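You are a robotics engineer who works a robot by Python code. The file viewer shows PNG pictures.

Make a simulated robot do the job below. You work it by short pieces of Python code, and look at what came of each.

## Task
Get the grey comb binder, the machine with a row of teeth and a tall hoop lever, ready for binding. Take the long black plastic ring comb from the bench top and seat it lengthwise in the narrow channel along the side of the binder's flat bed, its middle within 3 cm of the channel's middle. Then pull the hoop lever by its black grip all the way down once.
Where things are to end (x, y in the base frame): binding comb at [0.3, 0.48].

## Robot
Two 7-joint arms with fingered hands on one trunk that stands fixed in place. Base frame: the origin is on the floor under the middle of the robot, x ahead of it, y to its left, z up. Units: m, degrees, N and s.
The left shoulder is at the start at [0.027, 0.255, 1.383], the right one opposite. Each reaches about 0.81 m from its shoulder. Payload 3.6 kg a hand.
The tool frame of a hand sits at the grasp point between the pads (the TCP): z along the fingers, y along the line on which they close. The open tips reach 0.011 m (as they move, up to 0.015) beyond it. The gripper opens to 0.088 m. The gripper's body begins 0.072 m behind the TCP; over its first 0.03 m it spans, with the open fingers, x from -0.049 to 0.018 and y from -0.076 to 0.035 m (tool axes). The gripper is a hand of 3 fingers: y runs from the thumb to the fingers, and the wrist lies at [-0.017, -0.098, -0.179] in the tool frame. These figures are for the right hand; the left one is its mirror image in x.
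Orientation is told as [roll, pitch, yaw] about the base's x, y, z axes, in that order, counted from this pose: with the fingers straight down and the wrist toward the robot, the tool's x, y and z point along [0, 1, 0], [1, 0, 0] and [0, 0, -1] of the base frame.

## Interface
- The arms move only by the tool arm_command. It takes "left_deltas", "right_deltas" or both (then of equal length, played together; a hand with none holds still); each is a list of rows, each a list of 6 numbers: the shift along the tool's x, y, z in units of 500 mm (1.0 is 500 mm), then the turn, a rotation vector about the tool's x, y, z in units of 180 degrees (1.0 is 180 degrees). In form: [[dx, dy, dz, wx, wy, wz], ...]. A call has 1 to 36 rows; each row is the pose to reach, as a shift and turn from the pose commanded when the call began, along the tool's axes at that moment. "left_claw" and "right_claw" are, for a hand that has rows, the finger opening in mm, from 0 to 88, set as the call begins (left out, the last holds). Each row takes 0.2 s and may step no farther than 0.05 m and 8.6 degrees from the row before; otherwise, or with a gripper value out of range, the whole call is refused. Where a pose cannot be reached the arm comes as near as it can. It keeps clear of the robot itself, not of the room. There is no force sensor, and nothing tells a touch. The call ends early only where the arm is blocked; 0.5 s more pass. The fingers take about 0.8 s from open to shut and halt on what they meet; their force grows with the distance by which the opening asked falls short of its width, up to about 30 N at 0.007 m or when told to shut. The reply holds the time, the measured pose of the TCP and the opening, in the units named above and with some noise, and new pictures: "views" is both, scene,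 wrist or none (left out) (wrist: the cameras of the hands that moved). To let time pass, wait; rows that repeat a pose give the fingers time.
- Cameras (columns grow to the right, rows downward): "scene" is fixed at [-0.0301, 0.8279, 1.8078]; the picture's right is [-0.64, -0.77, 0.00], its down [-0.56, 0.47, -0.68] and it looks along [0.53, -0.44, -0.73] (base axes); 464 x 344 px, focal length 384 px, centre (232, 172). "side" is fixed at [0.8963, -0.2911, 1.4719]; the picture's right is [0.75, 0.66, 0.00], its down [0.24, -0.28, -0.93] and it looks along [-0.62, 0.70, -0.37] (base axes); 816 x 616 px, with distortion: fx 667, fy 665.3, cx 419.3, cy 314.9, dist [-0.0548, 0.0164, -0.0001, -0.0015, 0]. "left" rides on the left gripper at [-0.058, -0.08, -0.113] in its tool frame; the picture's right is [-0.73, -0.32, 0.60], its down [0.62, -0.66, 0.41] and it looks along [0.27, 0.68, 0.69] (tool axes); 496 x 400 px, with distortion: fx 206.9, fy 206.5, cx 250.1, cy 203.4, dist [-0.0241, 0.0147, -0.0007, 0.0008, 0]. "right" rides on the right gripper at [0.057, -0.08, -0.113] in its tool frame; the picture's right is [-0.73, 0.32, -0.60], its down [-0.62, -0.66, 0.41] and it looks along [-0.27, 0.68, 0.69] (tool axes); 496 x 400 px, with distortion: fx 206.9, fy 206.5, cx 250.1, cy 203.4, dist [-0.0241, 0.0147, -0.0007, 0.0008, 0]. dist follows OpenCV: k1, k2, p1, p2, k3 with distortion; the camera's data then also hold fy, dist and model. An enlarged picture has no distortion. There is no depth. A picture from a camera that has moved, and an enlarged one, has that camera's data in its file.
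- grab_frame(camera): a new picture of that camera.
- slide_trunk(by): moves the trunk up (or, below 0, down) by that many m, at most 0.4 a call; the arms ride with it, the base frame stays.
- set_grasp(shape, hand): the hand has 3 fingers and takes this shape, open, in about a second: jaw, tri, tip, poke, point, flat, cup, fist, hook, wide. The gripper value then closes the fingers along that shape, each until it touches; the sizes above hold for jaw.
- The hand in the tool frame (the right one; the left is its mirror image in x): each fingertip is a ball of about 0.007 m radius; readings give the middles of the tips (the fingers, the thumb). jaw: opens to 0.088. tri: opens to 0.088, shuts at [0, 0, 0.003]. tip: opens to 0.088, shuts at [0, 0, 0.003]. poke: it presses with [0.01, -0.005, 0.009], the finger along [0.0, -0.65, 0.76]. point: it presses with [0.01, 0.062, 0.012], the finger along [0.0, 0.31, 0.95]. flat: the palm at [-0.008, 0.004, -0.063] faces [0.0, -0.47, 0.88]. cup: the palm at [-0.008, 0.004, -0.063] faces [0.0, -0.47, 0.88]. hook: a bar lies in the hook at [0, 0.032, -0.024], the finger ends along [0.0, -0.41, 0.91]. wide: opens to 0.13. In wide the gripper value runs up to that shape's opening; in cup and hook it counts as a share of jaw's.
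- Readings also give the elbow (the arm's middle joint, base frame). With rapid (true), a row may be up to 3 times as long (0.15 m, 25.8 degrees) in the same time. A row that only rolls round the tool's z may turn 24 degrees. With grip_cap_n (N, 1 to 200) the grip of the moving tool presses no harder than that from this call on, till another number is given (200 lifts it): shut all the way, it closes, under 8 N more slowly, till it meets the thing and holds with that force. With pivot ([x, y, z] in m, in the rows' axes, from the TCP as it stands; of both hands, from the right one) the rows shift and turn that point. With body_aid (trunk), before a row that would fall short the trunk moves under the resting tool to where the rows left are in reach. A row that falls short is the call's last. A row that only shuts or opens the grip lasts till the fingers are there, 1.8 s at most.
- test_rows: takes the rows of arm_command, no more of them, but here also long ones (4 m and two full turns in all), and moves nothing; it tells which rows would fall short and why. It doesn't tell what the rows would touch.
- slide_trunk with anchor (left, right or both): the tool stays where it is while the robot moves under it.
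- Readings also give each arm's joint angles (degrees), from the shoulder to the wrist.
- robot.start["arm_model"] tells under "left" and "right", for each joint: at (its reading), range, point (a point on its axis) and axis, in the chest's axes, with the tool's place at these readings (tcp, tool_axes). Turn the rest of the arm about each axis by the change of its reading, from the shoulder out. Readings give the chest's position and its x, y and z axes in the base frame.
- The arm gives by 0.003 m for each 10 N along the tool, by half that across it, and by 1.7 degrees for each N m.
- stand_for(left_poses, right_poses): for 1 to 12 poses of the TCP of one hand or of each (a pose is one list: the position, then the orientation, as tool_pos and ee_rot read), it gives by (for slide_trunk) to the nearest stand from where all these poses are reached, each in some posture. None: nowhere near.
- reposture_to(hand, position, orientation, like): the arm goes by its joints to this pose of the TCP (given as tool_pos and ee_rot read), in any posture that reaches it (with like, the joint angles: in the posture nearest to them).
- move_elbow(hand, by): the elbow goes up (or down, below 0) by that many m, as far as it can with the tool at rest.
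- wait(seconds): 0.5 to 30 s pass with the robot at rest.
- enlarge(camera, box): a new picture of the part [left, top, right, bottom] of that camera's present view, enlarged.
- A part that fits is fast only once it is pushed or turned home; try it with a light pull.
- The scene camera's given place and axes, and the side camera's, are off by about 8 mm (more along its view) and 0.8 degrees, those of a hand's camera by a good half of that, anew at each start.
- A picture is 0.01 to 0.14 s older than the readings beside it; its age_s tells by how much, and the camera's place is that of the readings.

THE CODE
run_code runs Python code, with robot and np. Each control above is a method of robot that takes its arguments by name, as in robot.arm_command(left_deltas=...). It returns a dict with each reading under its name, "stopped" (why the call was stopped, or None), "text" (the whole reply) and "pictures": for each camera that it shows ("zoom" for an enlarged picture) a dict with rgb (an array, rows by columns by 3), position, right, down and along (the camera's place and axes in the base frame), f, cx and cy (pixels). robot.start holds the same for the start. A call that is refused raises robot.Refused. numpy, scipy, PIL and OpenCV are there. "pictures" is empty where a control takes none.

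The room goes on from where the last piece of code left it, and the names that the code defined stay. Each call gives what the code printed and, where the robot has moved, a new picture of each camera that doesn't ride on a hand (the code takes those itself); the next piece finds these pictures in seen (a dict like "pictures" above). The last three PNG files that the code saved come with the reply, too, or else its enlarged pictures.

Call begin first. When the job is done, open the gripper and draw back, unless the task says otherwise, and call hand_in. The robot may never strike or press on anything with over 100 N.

Request:
begin()

```text
The code runs in /workdir/runs/start0.
t: 0.0
left_tool_pos: [0.3874, 0.4222, 1.3228]
left_ee_rot: [-0.1, 0.1, 0.0]
left_width: 0.0879
left_shape: jaw
left_fingertips: [[-0.0098, 0.0509, 0.0026], [0.01, 0.051, 0.0031], [-0.001, -0.0516, 0.0013]]
left_joint angles: [28.8, 77.9, 4.6, 122.7, 77.3, -92.4, 30.9]
left_elbow: [0.0818, 0.559, 1.3411]
right_tool_pos: [0.4139, 0.0168, 1.3579]
right_ee_rot: [0.0, 0.1, 0.0]
right_width: 0.0877
right_shape: jaw
right_fingertips: [[0.0096, 0.0508, 0.0024], [-0.0107, 0.0511, 0.0037], [-0.0004, -0.0515, 0.0008]]
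right_joint angles: [110.7, 11.4, -81.0, 105.1, -105.1, 99.4, -88.8]
right_elbow: [0.3187, -0.2893, 1.4917]
trunk travel left (down, up): [-0.525, 0.232]
chest position: [0.0103, 0.0015, 1.383]
chest axes: [[0.9998, -0.0002, -0.0196], [0.0002, 1.0, -0.0013], [0.0196, 0.0013, 0.9998]]
at 0 s; pictures: scene, side
```

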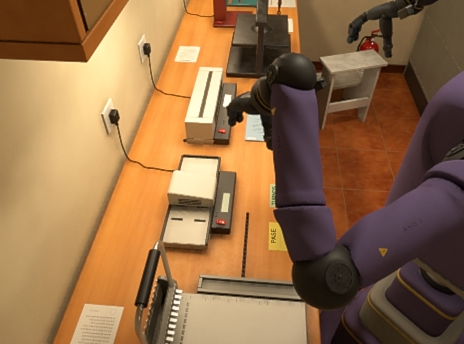

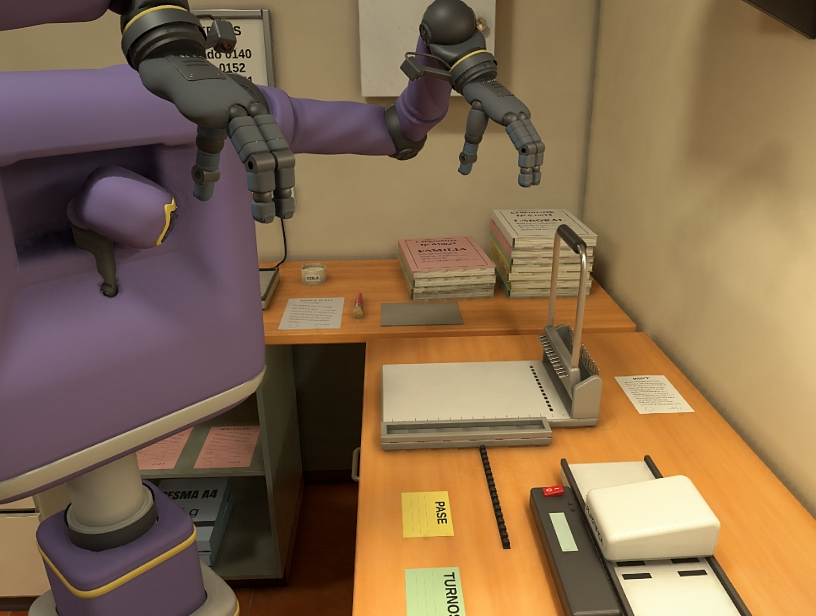

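```python
print(robot.start.keys())
print(robot.start['arm_model'])
for k,p in robot.start['pictures'].items(): print(k,{a:b for a,b in p.items() if a!='rgb'})
r=robot.enlarge(camera='side',box=[360,300,640,510])
r=robot.enlarge(camera='side',box=[490,200,650,440])
r=robot.enlarge(camera='scene',box=[120,194,320,344])
print(r['text'])
```

```text
dict_keys(['stopped', 'text', 't', 'left_tool_pos', 'left_ee_rot', 'left_width', 'left_shape', 'left_fingertips', 'left_joint angles', 'left_elbow', 'right_tool_pos', 'right_ee_rot', 'right_width', 'right_shape', 'right_fingertips', 'right_joint angles', 'right_elbow', 'trunk travel left (down, up)', 'chest position', 'chest axes', 'pictures', 'arm_model'])
{'left': {'at': [28.76, 77.94, 4.63, 122.69, 77.35, -92.37, 30.95], 'range': [[-66.0, 170.0], [-23.0, 147.0], [-147.0, 147.0], [2.0, 144.0], [-164.0, 164.0], [-115.0, 115.0], [-172.0, 172.0]], 'point': [[0.0169, 0.1848, 0.001], [0.0168, 0.2528, 0.0011], [0.0263, 0.3444, -0.0159], [0.0727, 0.5585, -0.0395], [0.148, 0.5353, 0.0165], [0.2749, 0.4345, 0.1264], [0.3089, 0.4346, 0.0832]], 'axis': [[0.0, -1.0, -0.0013], [0.8756, -0.0006, 0.4831], [-0.1009, -0.9782, 0.1817], [0.5416, -0.2072, -0.8147], [-0.6478, 0.5147, -0.5616], [-0.4041, -0.8571, -0.3195], [-0.6184, -0.0014, 0.7859]], 'slides': [False, False, False, False, False, False, False], 'tcp': [0.3764, 0.418, -0.0504], 'tool_axes': [[-0.0001, 1.0, 0.0017], [0.9998, 0.0, 0.0209], [0.0209, 0.0017, -0.9998]]}, 'right': {'at': [110.73, 11.41, -81.0, 105.14, -105.15, 99.35, -88.83], 'range': [[-66.0, 170.0], [-23.0, 147.0], [-147.0, 147.0], [2.0, 144.0], [-164.0, 164.0], [-115.0, 115.0], [-172.0, 172.0]], 'point': [[0.0169, -0.1884, 0.0005], [0.0169, -0.2564, 0.0005], [0.1026, -0.275, 0.0331], [0.3064, -0.2901, 0.1156], [0.3223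, -0.1974, 0.138], [0.2995, -0.0043, 0.1611], [0.3335, -0.0041, 0.1179]], 'axis': [[0.0, -1.0, -0.0013], [0.3561, 0.0012, -0.9345], [0.916, -0.1983, 0.3488], [-0.3806, -0.1545, 0.9118], [-0.1167, 0.9861, 0.1183], [-0.786, -0.0189, -0.6179], [0.6179, 0.0027, -0.7862]], 'slides': [False, False, False, False, False, False, False], 'tcp': [0.4009, 0.0131, -0.0157], 'tool_axes': [[-0.0004, 1.0, 0.0031], [0.9998, 0.0003, 0.0204], [0.0204, 0.0031, -0.9998]]}}
scene {'position': array([-0.0301,  0.8279,  1.8078]), 'right': array([-0.6393, -0.769 ,  0.    ]), 'down': array([-0.5605,  0.4659, -0.6847]), 'along': array([ 0.5265, -0.4377, -0.7289]), 'f': 383.5, 'cx': 232.0, 'cy': 172.0, 'age_s': 0.082}
right {'position': array([0.3338, 0.0735, 1.4712]), 'right': array([ 0.3187, -0.7357,  0.5977]), 'down': array([-0.6655, -0.6227, -0.4115]), 'along': array([ 0.6749, -0.2667, -0.6881]), 'f': 206.9, 'cx': 250.1, 'cy': 203.4, 'fy': 206.5, 'dist': array([-0.0241,  0.0147, -0.0007,  0.0008,  0.    ]), 'model': 'radial', 'age_s': 0.046}
left {'position': array([0.3081, 0.3637, 1.4365]), 'right': array([-0.3187, -0.735 , -0.5985]), 'down': array([-0.6648,  0.6234, -0.4116]), 'along': array([ 0.6756,  0.2666, -0.6873]), 'f': 206.9, 'cx': 250.1, 'cy': 203.4, 'fy': 206.5, 'dist': array([-0.0241,  0.0147, -0.0007,  0.0008,  0.    ]), 'model': 'radial', 'age_s': 0.05}
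side {'position': array([ 0.8963, -0.2911,  1.4719]), 'right': array([0.7481, 0.6636, 0.    ]), 'down': array([ 0.2445, -0.2756, -0.9297]), 'along': array([-0.617 ,  0.6954, -0.3684]), 'f': 667.0, 'cx': 419.3, 'cy': 314.9, 'fy': 665.3, 'dist': array([-0.0548,  0.0164, -0.0001, -0.0015,  0.    ]), 'model': 'radial', 'age_s': 0.083}
2.29 times; it has an f, cx and cy of its own
at 0 s; pictures: 002_zoom.png, 003_zoom.png, 004_zoom.png
```

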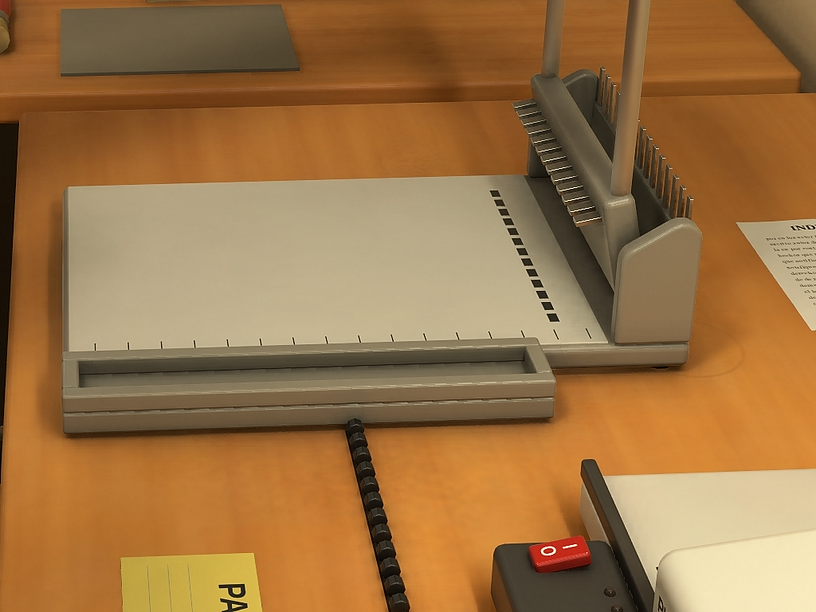

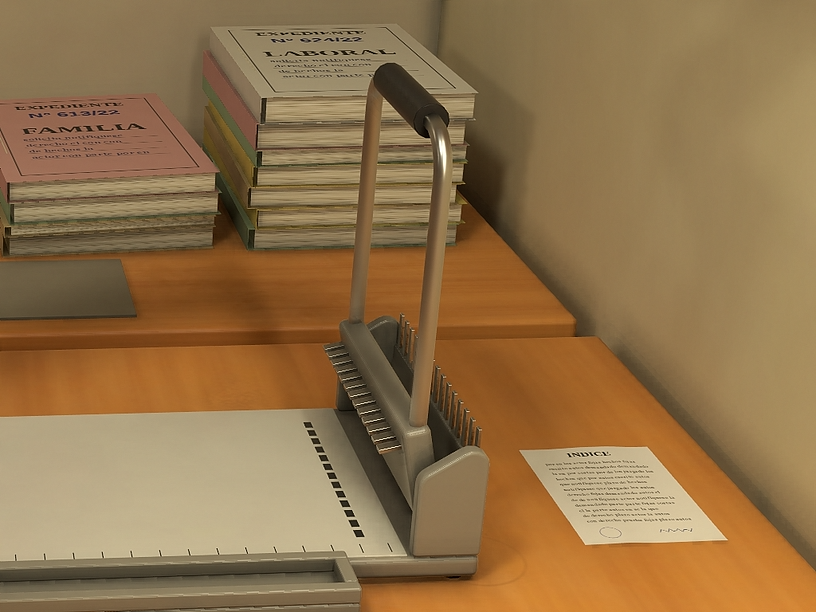

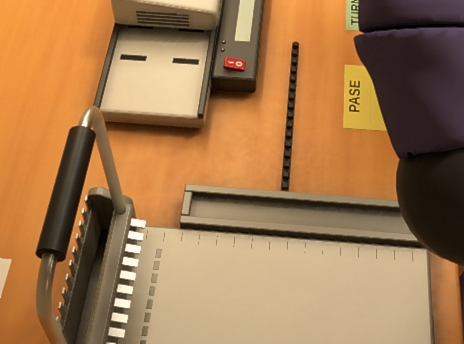

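```python
import cv2
from PIL import Image
from scipy.spatial.transform import Rotation as Rot
np.set_printoptions(precision=4,suppress=True)
def ray(p,u,v):
    fx=p['f']; fy=p.get('fy',fx)
    if 'dist' in p and p['dist'] is not None:
        K=np.array([[fx,0,p['cx']],[0,fy,p['cy']],[0,0,1.]])
        x,y=cv2.undistortPoints(np.array([[[u,v]]],float),K,np.array(p['dist'],float))[0,0]
    else: x,y=(u-p['cx'])/fx,(v-p['cy'])/fy
    d=x*np.array(p['right'])+y*np.array(p['down'])+np.array(p['along'])
    return np.array(p['position']),d/np.linalg.norm(d)
def proj(p,X):
    X=np.atleast_2d(X)-np.array(p['position'])
    c=np.stack([X@p['right'],X@p['down'],X@p['along']],1)
    fx=p['f']; fy=p.get('fy',fx)
    K=np.array([[fx,0,p['cx']],[0,fy,p['cy']],[0,0,1.]])
    d=np.array(p['dist'],float) if 'dist' in p else np.zeros(5)
    return cv2.projectPoints(c,np.zeros(3),np.zeros(3),K,d)[0][:,0]
def onz(p,u,v,z):
    o,d=ray(p,u,v); return o+d*(z-o[2])/d[2]
def tri(*obs):
    A=np.zeros((3,3));b=np.zeros(3);rs=[]
    for p,u,v in obs:
        o,d=ray(p,u,v);M=np.eye(3)-np.outer(d,d);A+=M;b+=M@o;rs.append((o,M))
    X=np.linalg.solve(A,b)
    return X,[round(float(np.linalg.norm(M@(X-o))),4) for o,M in rs]
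def save(p,name,s=1):
    im=Image.fromarray(p['rgb'])
    if s!=1: im=im.resize((int(im.width*s),int(im.height*s)),Image.LANCZOS)
    im.save(name)
S0=robot.start['pictures']
z1=robot.enlarge(camera='side',box=[360,300,640,510])['pictures']['zoom']
z2=robot.enlarge(camera='side',box=[490,200,650,440])['pictures']['zoom']
z3=robot.enlarge(camera='scene',box=[120,194,320,344])['pictures']['zoom']
print('comb near end',tri((S0['side'],506,547),(z3,295,43)))
print('channel corner',tri((z1,555,377),(z3,186,185)))
print('grip near end',tri((z2,433,120),(z3,81,131)))
print('grip far end',tri((z2,385,76),(z3,51,254)))
print('pase',tri((S0['side'],402,492),(S0['scene'],289,250)))
print('red sw',tri((z1,560,552),(z3,235,64)))
save(S0['left'],'l.png',2);save(S0['right'],'r.png',2)
```

```text
comb near end (array([0.503 , 0.3257, 0.8439]), [0.0033, 0.0033])
channel corner (array([0.4149, 0.5778, 0.8768]), [0.0071, 0.0071])
grip near end (array([0.3764, 0.6938, 1.1646]), [0.0069, 0.0069])
grip far end (array([0.2968, 0.7686, 1.1673]), [0.0063, 0.0063])
pase (array([0.3198, 0.3213, 0.8479]), [0.0015, 0.0015])
red sw (array([0.5084, 0.4286, 0.8826]), [0.006, 0.006])
at 0 s; pictures: l.png, r.png
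```

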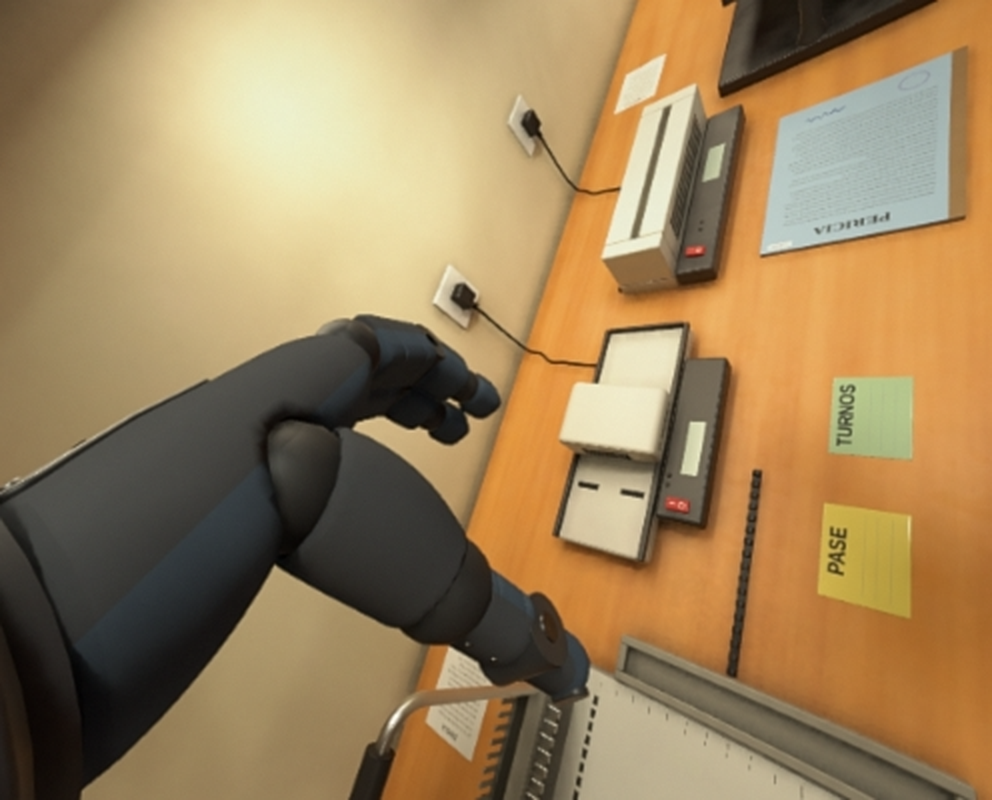

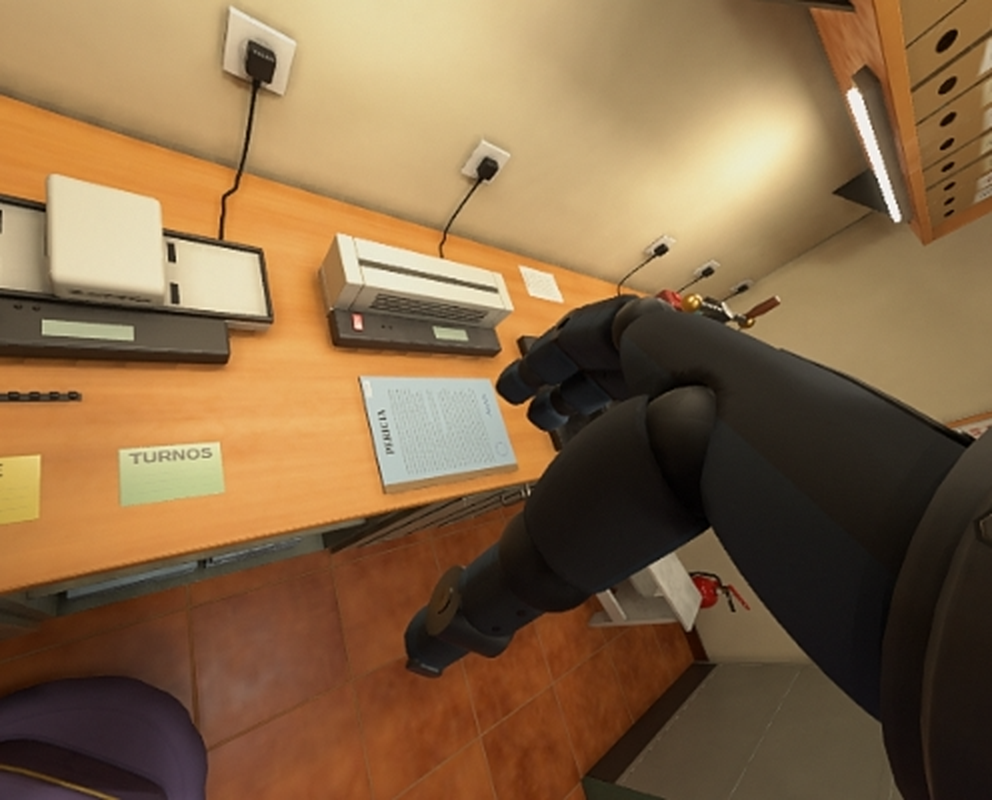

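```python
za=robot.enlarge(camera='side',box=[372,400,472,475])['pictures']['zoom']
zb=robot.enlarge(camera='side',box=[465,400,565,475])['pictures']['zoom']
zc=robot.enlarge(camera='side',box=[420,435,580,555])['pictures']['zoom']
for z in (za,zb,zc): print({a:b for a,b in z.items() if a!='rgb'})
```

```text
{'position': array([ 0.8963, -0.2911,  1.4719]), 'right': array([0.7481, 0.6636, 0.    ]), 'down': array([ 0.2445, -0.2756, -0.9297]), 'along': array([-0.617 ,  0.6954, -0.3684]), 'f': 5389.3, 'cx': 385.3, 'cy': -690.1, 'age_s': 0.083}
{'position': array([ 0.8963, -0.2911,  1.4719]), 'right': array([0.7481, 0.6636, 0.    ]), 'down': array([ 0.2445, -0.2756, -0.9297]), 'along': array([-0.617 ,  0.6954, -0.3684]), 'f': 5359.3, 'cx': -365.5, 'cy': -686.3, 'age_s': 0.083}
{'position': array([ 0.8963, -0.2911,  1.4719]), 'right': array([0.7481, 0.6636, 0.    ]), 'down': array([ 0.2445, -0.2756, -0.9297]), 'along': array([-0.617 ,  0.6954, -0.3684]), 'f': 3327.4, 'cx': 0.2, 'cy': -602.0, 'age_s': 0.083}
at 0 s; pictures: 008_zoom.png, 009_zoom.png, 010_zoom.png
```

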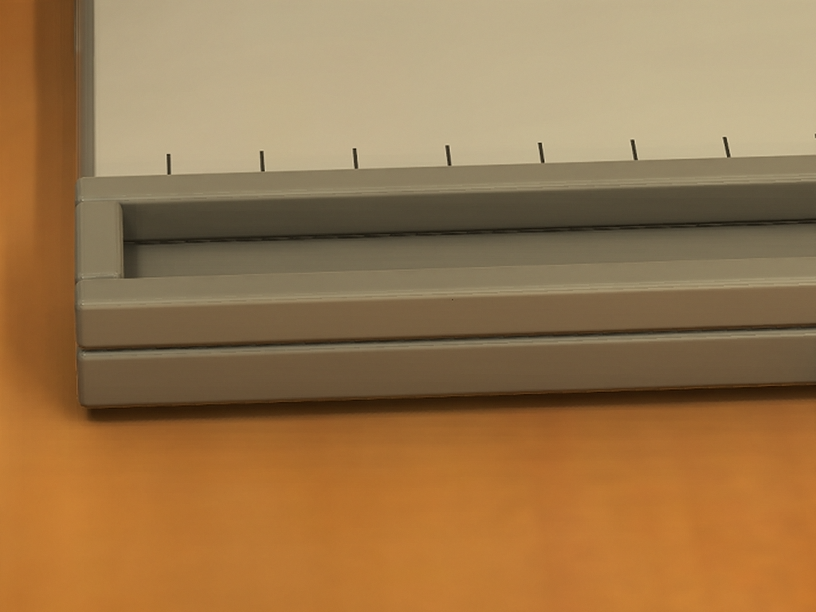

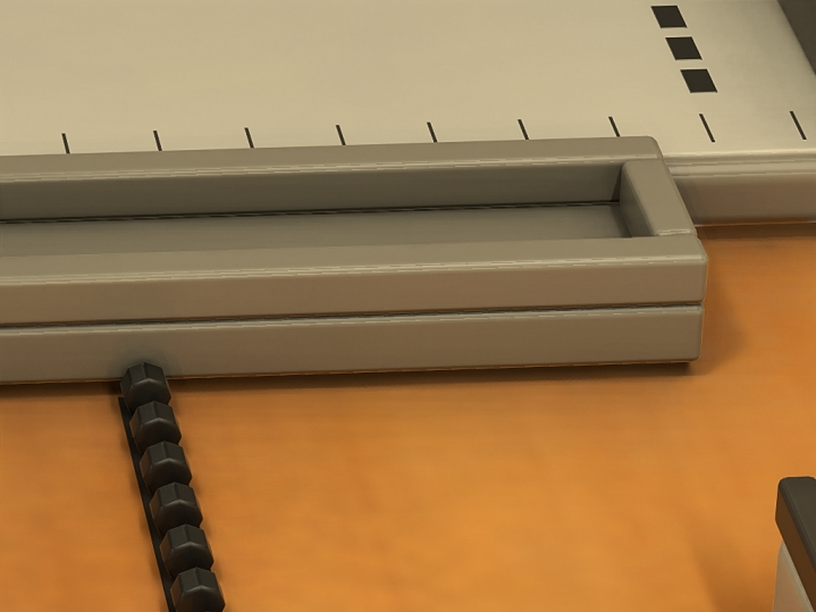

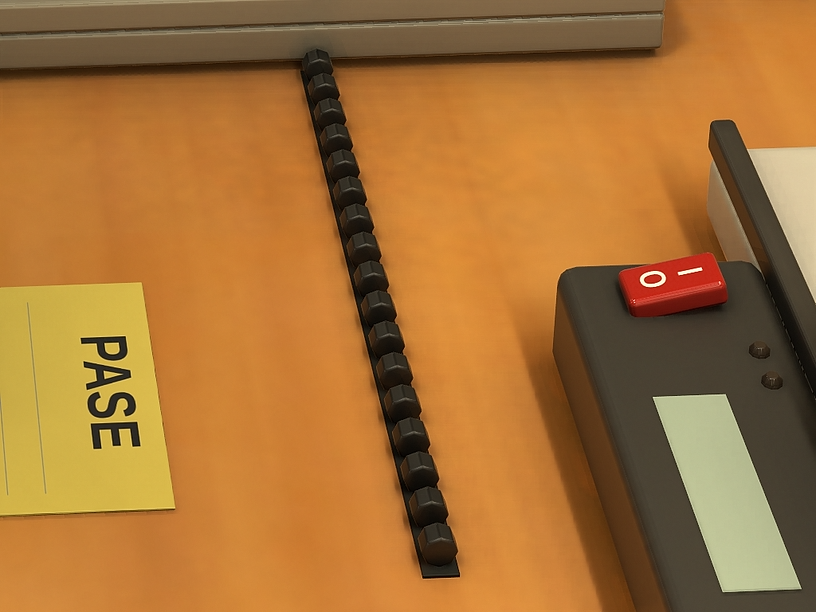

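```python
zt=0.845
print('comb',onz(zc,440,577,zt),onz(zc,317,60,zt+0.007),onz(zc,437,543,zt+.007))
print('comb w',np.linalg.norm(onz(zc,421,577,zt)-onz(zc,460,576,zt)))
print('bottom',onz(za,82,407,zt+.003),onz(zb,699,359,zt+.003))
for z in (0.875,0.88):
    c=[onz(za,122,205,z),onz(za,124,278,z),onz(zb,657,236,z),onz(zb,622,163,z)]
    print(z,c,np.mean(c,0),np.linalg.norm(c[0]-c[1]),np.linalg.norm(c[1]-c[2]))
print('outer top',onz(za,80,305,.875),onz(zb,707,256,.875))
R0=np.array([[0,1,0],[1,0,0],[0,0,-1.]]).T
def Rof(rpy): return Rot.from_euler('xyz',rpy,degrees=True).as_matrix()@R0
def rpyof(R): return Rot.from_matrix(R@R0.T).as_euler('xyz',degrees=True)
for pose in ([0.425,0.41,0.85,0,0,45],[0.3,0.48,0.87,0,0,-48],[0.425,0.41,0.85,0,0,-135],[0.3,0.48,0.87,0,0,132],[0.335,0.73,1.165,0,0,42]):
    print(pose,robot.stand_for(left_poses=[pose])['text'])
```

```text
comb [0.5087 0.3247 0.845 ] [0.3394 0.4973 0.852 ] [0.5048 0.3282 0.852 ]
comb w 0.010586503747197423
bottom [0.2146 0.3824 0.848 ] [0.4188 0.5867 0.848 ]
0.875 [array([0.1965, 0.4136, 0.875 ]), array([0.217 , 0.3931, 0.875 ]), array([0.4081, 0.5839, 0.875 ]), array([0.3866, 0.6047, 0.875 ])] [0.302  0.4988 0.875 ] 0.028937060349055545 0.27004871126762514
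0.88 [array([0.2024, 0.4077, 0.88  ]), array([0.2227, 0.3874, 0.88  ]), array([0.4122, 0.5766, 0.88  ]), array([0.3908, 0.5972, 0.88  ])] [0.307  0.4922 0.88  ] 0.028694665807682936 0.2677866178577774
outer top [0.2174 0.3797 0.875 ] [0.4201 0.584  0.875 ]
[0.425, 0.41, 0.85, 0, 0, 45] by: 0.0
[0.3, 0.48, 0.87, 0, 0, -48] by: -0.1
[0.425, 0.41, 0.85, 0, 0, -135] by: -0.3
[0.3, 0.48, 0.87, 0, 0, 132] by: -0.1
[0.335, 0.73, 1.165, 0, 0, 42] by: 0.0
at 0 s; pictures: scene, side
```

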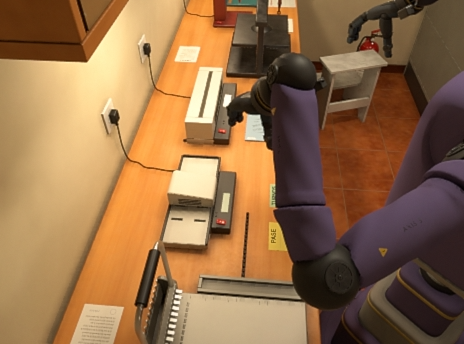

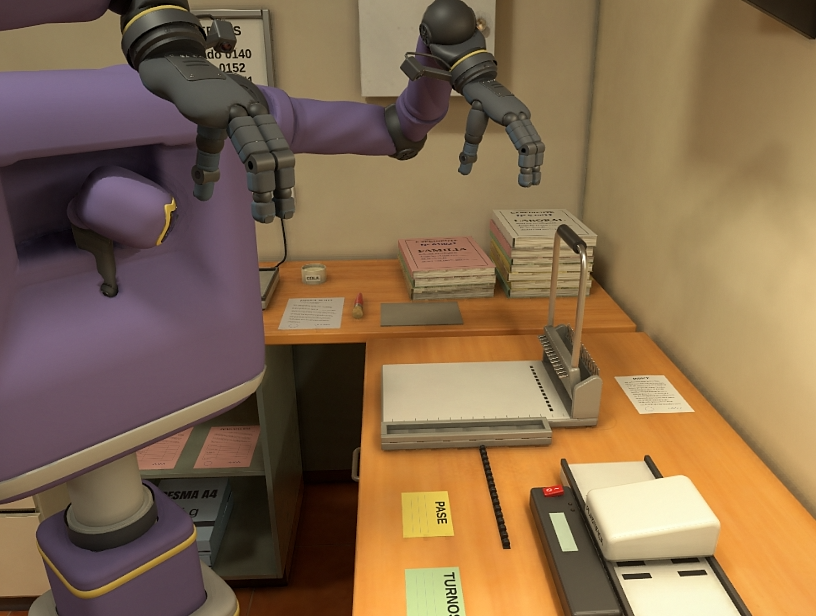

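```python
last={k:v for k,v in robot.start.items()}
def upd(r):
    for k,v in r.items():
        if k!='pictures': last[k]=v
    return r
def cur(h='left'): return np.array(last[h+'_tool_pos']),Rof(last[h+'_ee_rot'])
CMD={'left':cur('left')}
def mkrows(p0,Rc,wps,step=0.03,astep=6):
    rows=[];pp,RR=p0,Rc
    for p,R in wps:
        p=np.array(p,float)
        rv=Rot.from_matrix(RR.T@R).as_rotvec()
        n=int(max(1,np.ceil(np.linalg.norm(p-pp)/step),np.ceil(np.degrees(np.linalg.norm(rv))/astep)))
        for i in range(1,n+1):
            pi=pp+(p-pp)*i/n;Ri=RR@Rot.from_rotvec(rv*i/n).as_matrix()
            rows.append(list(Rc.T@(pi-p0)/0.5)+list(Rot.from_matrix(Rc.T@Ri).as_rotvec()/np.pi))
        pp,RR=p,R
    return [[float(x) for x in r] for r in rows]
def show(r,h='left'):
    print('t',r['t'],'stopped',r['stopped'],'pos',r[h+'_tool_pos'],'rot',r[h+'_ee_rot'],'w',r[h+'_width'],'J',r[h+'_joint angles'],'elbow',r[h+'_elbow'],'chest',r.get('chest position'))
def go(wps,h='left',step=0.03,astep=6,claw=None,views=None,test=False,hold=0,**kw):
    p0,Rc=CMD[h]
    wps=[(np.array(p,float),Rof(R) if np.ndim(R)==1 else R) for p,R in wps]
    rows=mkrows(p0,Rc,wps,step,astep); rows+=[rows[-1]]*hold
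    a={h+'_deltas':rows}
    if test:
        r=robot.test_rows(**a);print(r['text']);return r
    if claw is not None: a[h+'_claw']=claw
    if views: a['views']=views
    r=upd(robot.arm_command(**a,**kw));show(r,h)
    p,R=cur(h)
    e=np.linalg.norm(p-wps[-1][0]);ea=np.degrees(np.linalg.norm(Rot.from_matrix(R.T@wps[-1][1]).as_rotvec()))
    if r['stopped'] or e>0.006 or ea>3:
        print('OFF',e,ea,r['text']);CMD[h]=(p,R)
    else: CMD[h]=wps[-1]
    return r
def grab(c): 
    r=robot.grab_frame(camera=c);return r['pictures'][c]
def zoom(c,box): return robot.enlarge(camera=c,box=box)['pictures']['zoom']
go([([0.40,0.40,1.08],[0,0,45])],test=True)
r=go([([0.40,0.40,1.08],[0,0,45])])
print(r['text'])
V1=grab('left');save(V1,'v1.png',2)
```

```text
every row is in reach
left fingertips at the last pose, as now bent (base frame): [[0.443, 0.428, 1.078], [0.428, 0.442, 1.078], [0.363, 0.363, 1.08]]
t 3.1 stopped None pos [0.3999, 0.3986, 1.0804] rot [0.0, -0.3, 45.0] w 0.0879 J [10.6, 54.9, -18.4, 126.0, 20.0, -99.0, 77.4] elbow [0.0873, 0.5055, 1.2035] chest [0.0104, 0.0012, 1.383]
t: 3.1
left_tool_pos: [0.3999, 0.3986, 1.0804]
left_ee_rot: [0.0, -0.3, 45.0]
left_width: 0.0879
left_shape: jaw
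left_fingertips: [[-0.0098, 0.0509, 0.0026], [0.01, 0.051, 0.0031], [-0.001, -0.0516, 0.0013]]
left_joint angles: [10.6, 54.9, -18.4, 126.0, 20.0, -99.0, 77.4]
left_elbow: [0.0873, 0.5055, 1.2035]
right_tool_pos: [0.414, 0.0167, 1.3577]
right_ee_rot: [0.0, 0.1, 0.0]
right_width: 0.0877
right_shape: jaw
right_fingertips: [[0.0096, 0.0508, 0.0024], [-0.0107, 0.0511, 0.0037], [-0.0004, -0.0515, 0.0008]]
right_joint angles: [110.7, 11.3, -81.0, 105.0, -105.1, 99.4, -88.9]
right_elbow: [0.3187, -0.2893, 1.4917]
left joints allow a turn about the tool's z of: [250.0, -20.0]
trunk travel left (down, up): [-0.525, 0.232]
chest position: [0.0104, 0.0012, 1.383]
chest axes: [[0.9998, 0.0, -0.0196], [0.0, 1.0, -0.0011], [0.0196, 0.0011, 0.9998]]
at 3 s; pictures: scene, side, v1.png
```

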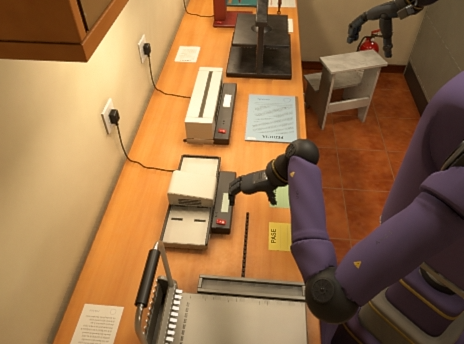

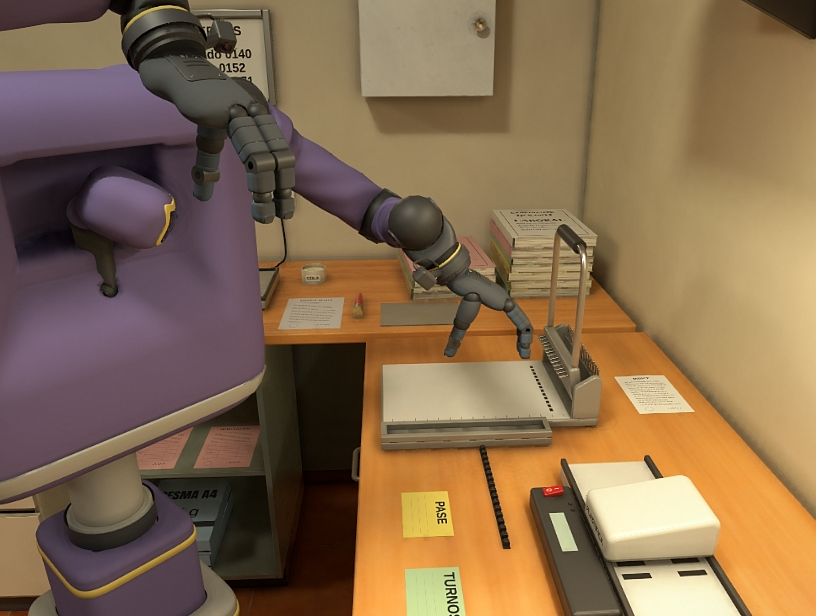

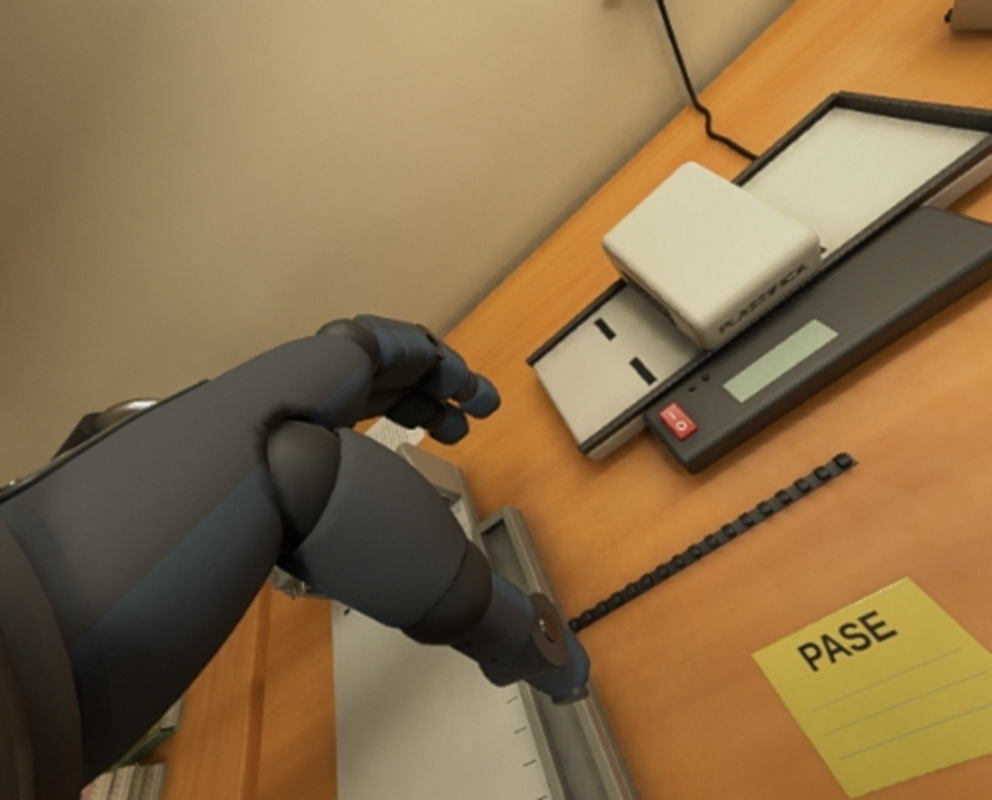

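```python
P1=cur()
A1=zoom('left',[270,170,496,400])
A2=zoom('side',[430,290,550,380])
A3=zoom('side',[385,470,605,616])
for z in (A1,A2,A3): print(z['rgb'].shape,{a:b for a,b in z.items() if a!='rgb'})
p,R=P1
tips=p+np.array(last['left_fingertips'])@R.T
print(tips,proj(A2,tips),proj(V1,tips)*2)
```

```text
(394, 496, 3) {'position': array([0.3845, 0.3018, 1.1931]), 'right': array([ 0.2946, -0.744 , -0.5998]), 'down': array([-0.9101, -0.027 , -0.4135]), 'along': array([ 0.2915,  0.6676, -0.685 ]), 'f': 350.1, 'cx': 58.3, 'cy': 56.8, 'age_s': 0.051}
(612, 816, 3) {'position': array([ 0.8963, -0.2911,  1.4719]), 'right': array([0.7481, 0.6636, 0.    ]), 'down': array([ 0.2445, -0.2756, -0.9297]), 'along': array([-0.617 ,  0.6954, -0.3684]), 'f': 4511.3, 'cx': -71.7, 'cy': 168.9, 'age_s': 0.084}
(612, 816, 3) {'position': array([ 0.8963, -0.2911,  1.4719]), 'right': array([0.7481, 0.6636, 0.    ]), 'down': array([ 0.2445, -0.2756, -0.9297]), 'along': array([-0.617 ,  0.6954, -0.3684]), 'f': 2436.1, 'cx': 125.8, 'cy': -539.0, 'age_s': 0.084}
[[0.4428 0.4277 1.0781]
 [0.4289 0.4417 1.0776]
 [0.3641 0.3614 1.0788]] [[600.2588 447.8598]
 [581.8661 409.7541]
 [ 98.0954 438.963 ]] [[483.0214 386.3181]
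 [451.7356 414.77  ]
 [566.9433 641.3865]]
at 3 s; pictures: 021_zoom.png, 022_zoom.png, 023_zoom.png
```

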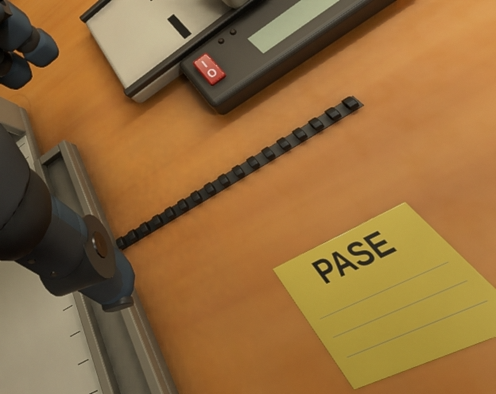

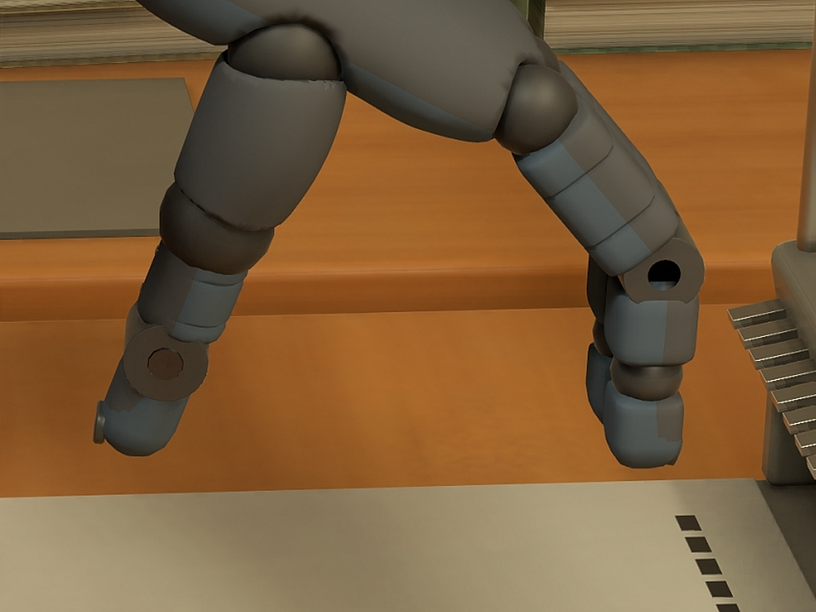

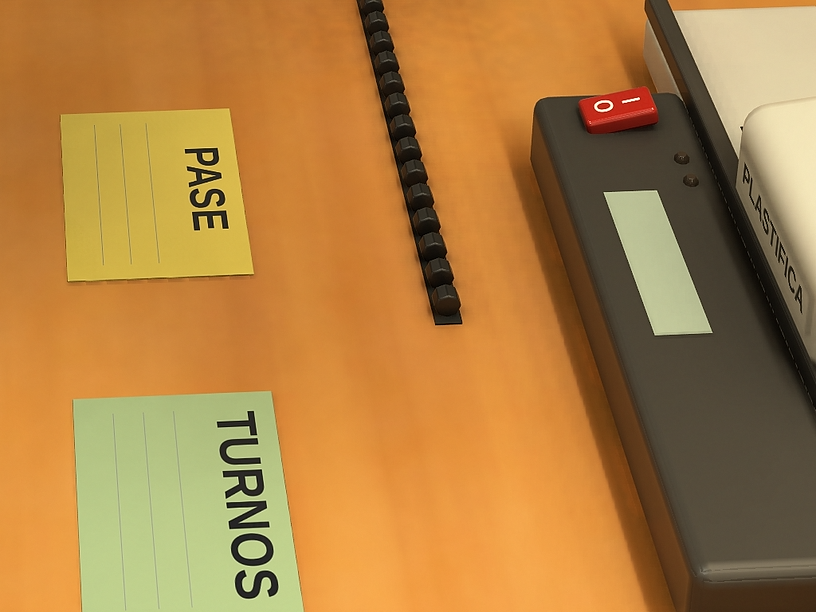

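```python
go([([0.30,0.48,1.02],[0,0,-45])],test=True)
go([([0.30,0.48,1.02],[0,0,-45]),([0.30,0.48,0.87],[0,0,-45])],test=True,step=0.05,astep=8)
go([([0.42,0.41,0.86],[0,0,45])],test=True)
print(robot.stand_for(left_poses=[[0.3,0.48,0.87,0,0,-45],[0.3,0.48,1.0,0,0,-45],[0.42,0.41,0.85,0,0,45],[0.42,0.41,1.0,0,0,45]])['text'])
```

```text
every row is in reach
left fingertips at the last pose, as now bent (base frame): [[0.329, 0.436, 1.018], [0.343, 0.45, 1.018], [0.264, 0.515, 1.02]]
every row is in reach
left fingertips at the last pose, as now bent (base frame): [[0.329, 0.436, 0.868], [0.343, 0.45, 0.868], [0.264, 0.515, 0.87]]
every row is in reach
left fingertips at the last pose, as now bent (base frame): [[0.463, 0.438, 0.858], [0.449, 0.452, 0.858], [0.384, 0.373, 0.86]]
by: -0.1
at 3 s; pictures: scene, side
```

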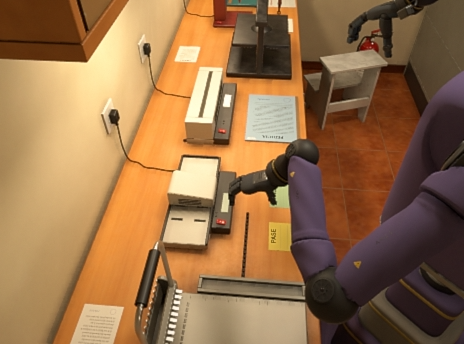

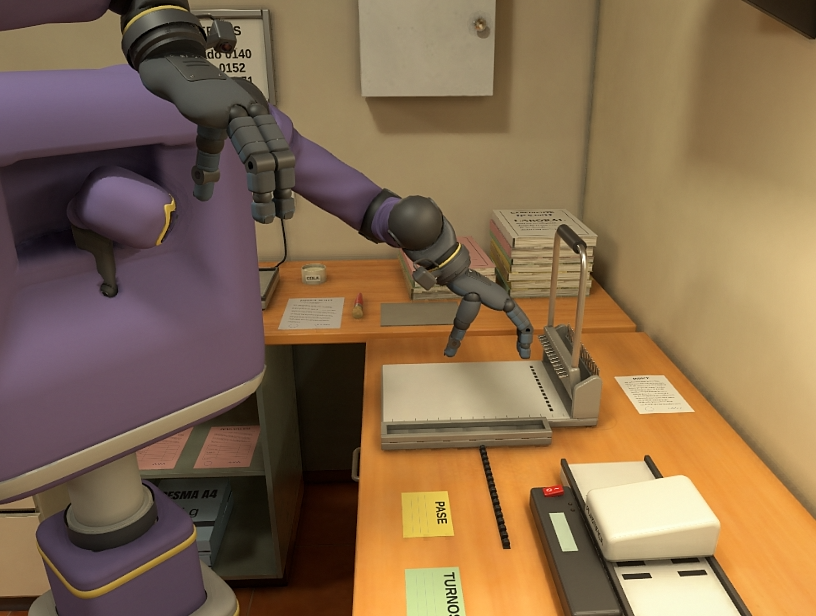

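```python
r=go([([0.30,0.48,1.02],[0,0,-45])])
robot.wait(seconds=0.5)
P2=cur();V2=grab('left');save(V2,'v2.png',2)
B2=zoom('side',[400,320,520,410]);save(B2,'b2.png')
p,R=P2
tips=p+np.array(last['left_fingertips'])@R.T
print(tips,proj(B2,tips))
```

```text
t 6.6 stopped None pos [0.2992, 0.4782, 1.0221] rot [0.0, -0.2, -45.0] w 0.0879 J [-44.8, 65.5, 28.6, 105.1, 99.3, -51.2, -56.6] elbow [-0.0415, 0.5414, 1.2814] chest [0.0092, 0.0019, 1.3811]
[[0.3283 0.4353 1.0197]
 [0.3423 0.4492 1.0192]
 [0.262  0.514  1.0206]] [[383.3573 324.324 ]
 [470.1369 324.2008]
 [372.6304 137.3851]]
at 7 s; pictures: scene, side, v2.png, b2.png
```

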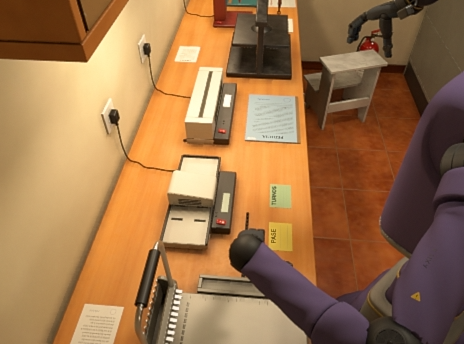

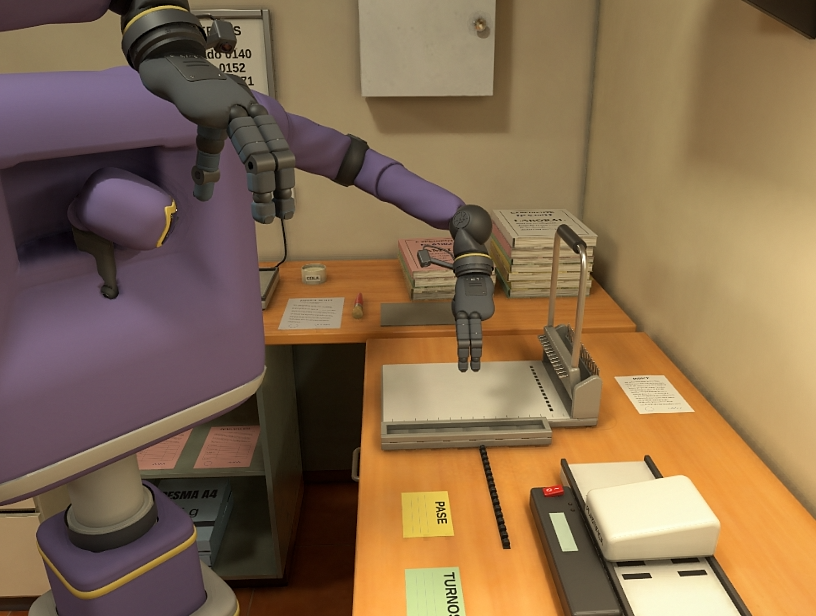

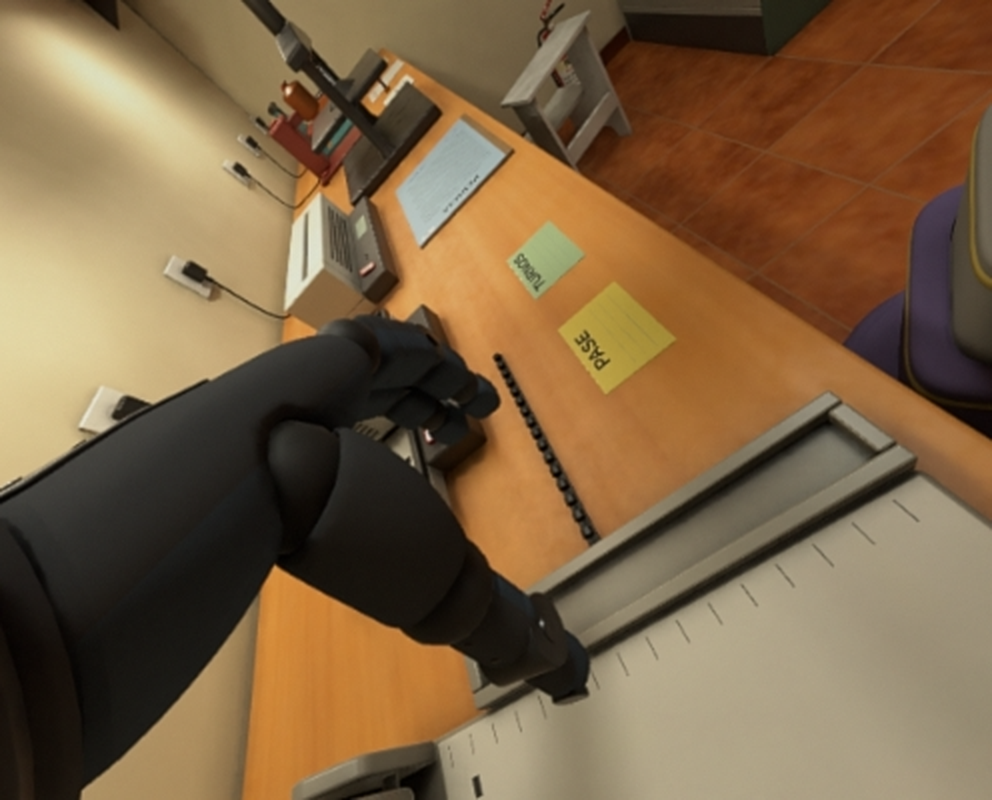

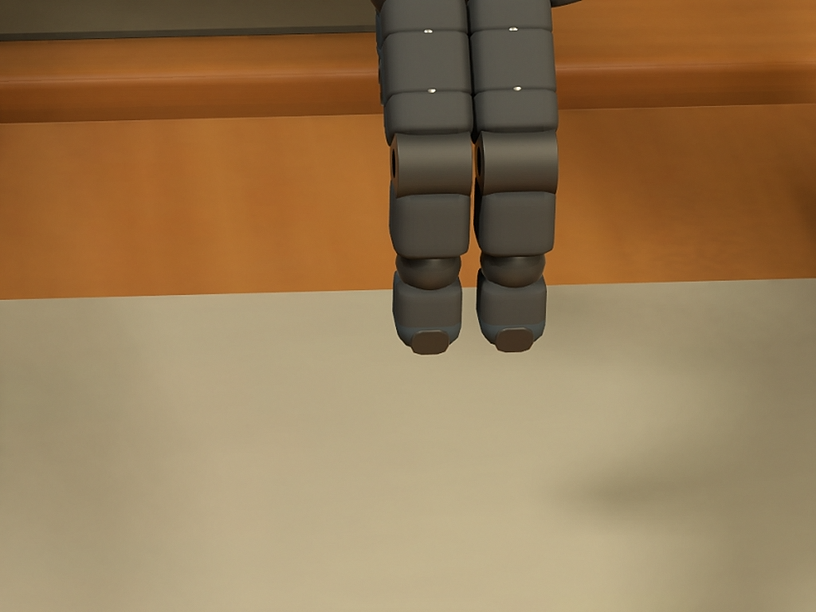

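```python
C1=zoom('left',[235,95,355,215]);save(C1,'c1.png',2)
C2=zoom('left',[370,180,480,290]);save(C2,'c2.png',2)
C3=zoom('left',[210,240,350,400]);save(C3,'c3.png',2)
print([z['rgb'].shape for z in (C1,C2,C3)])
```

```text
[(394, 496, 3), (394, 496, 3), (394, 496, 3)]
at 7 s; pictures: c1.png, c2.png, c3.png
```

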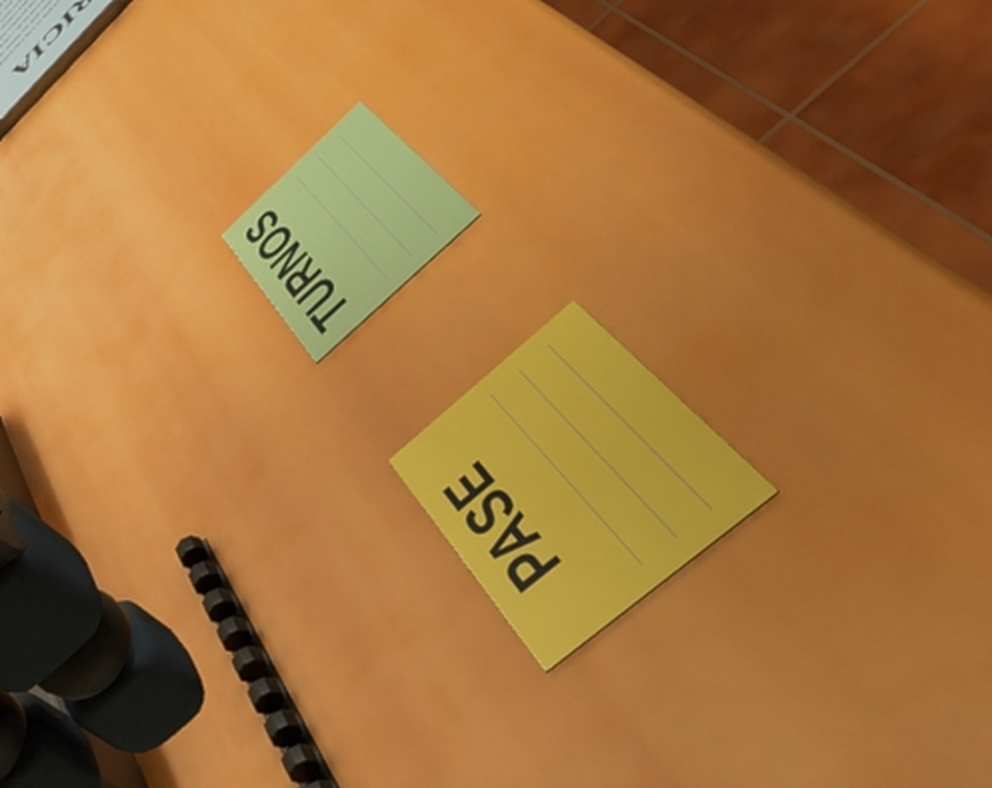

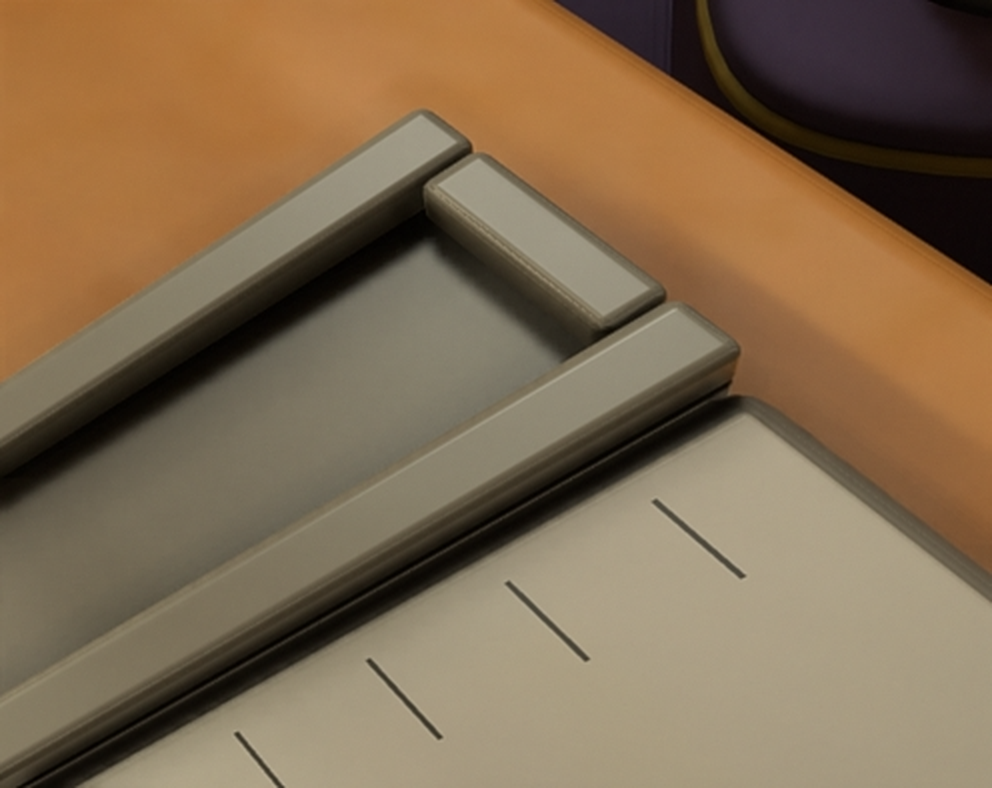

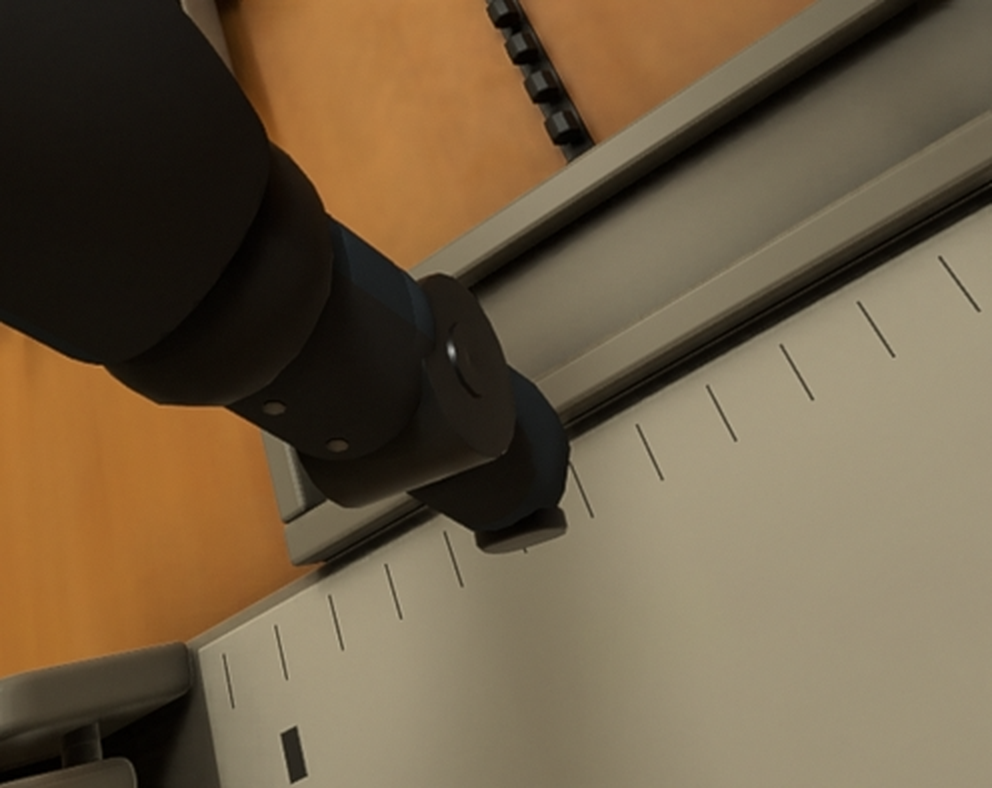

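```python
r=go([([0.39,0.50,1.0],[0,0,0])])
upd(robot.wait(seconds=0.5))
P3=cur();V3=grab('left');save(V3,'v3.png',2)
D1=zoom('left',[296,150,496,400]);save(D1,'d1.png',2)
```

```text
t 9.2 stopped None pos [0.391, 0.4972, 1.0012] rot [0.0, 0.0, 0.2] w 0.0879 J [-19.2, 66.5, 2.9, 102.9, 53.5, -41.6, 16.6] elbow [0.0107, 0.5422, 1.2561] chest [0.0097, 0.0017, 1.3811]
at 10 s; pictures: scene, side, v3.png, d1.png
```

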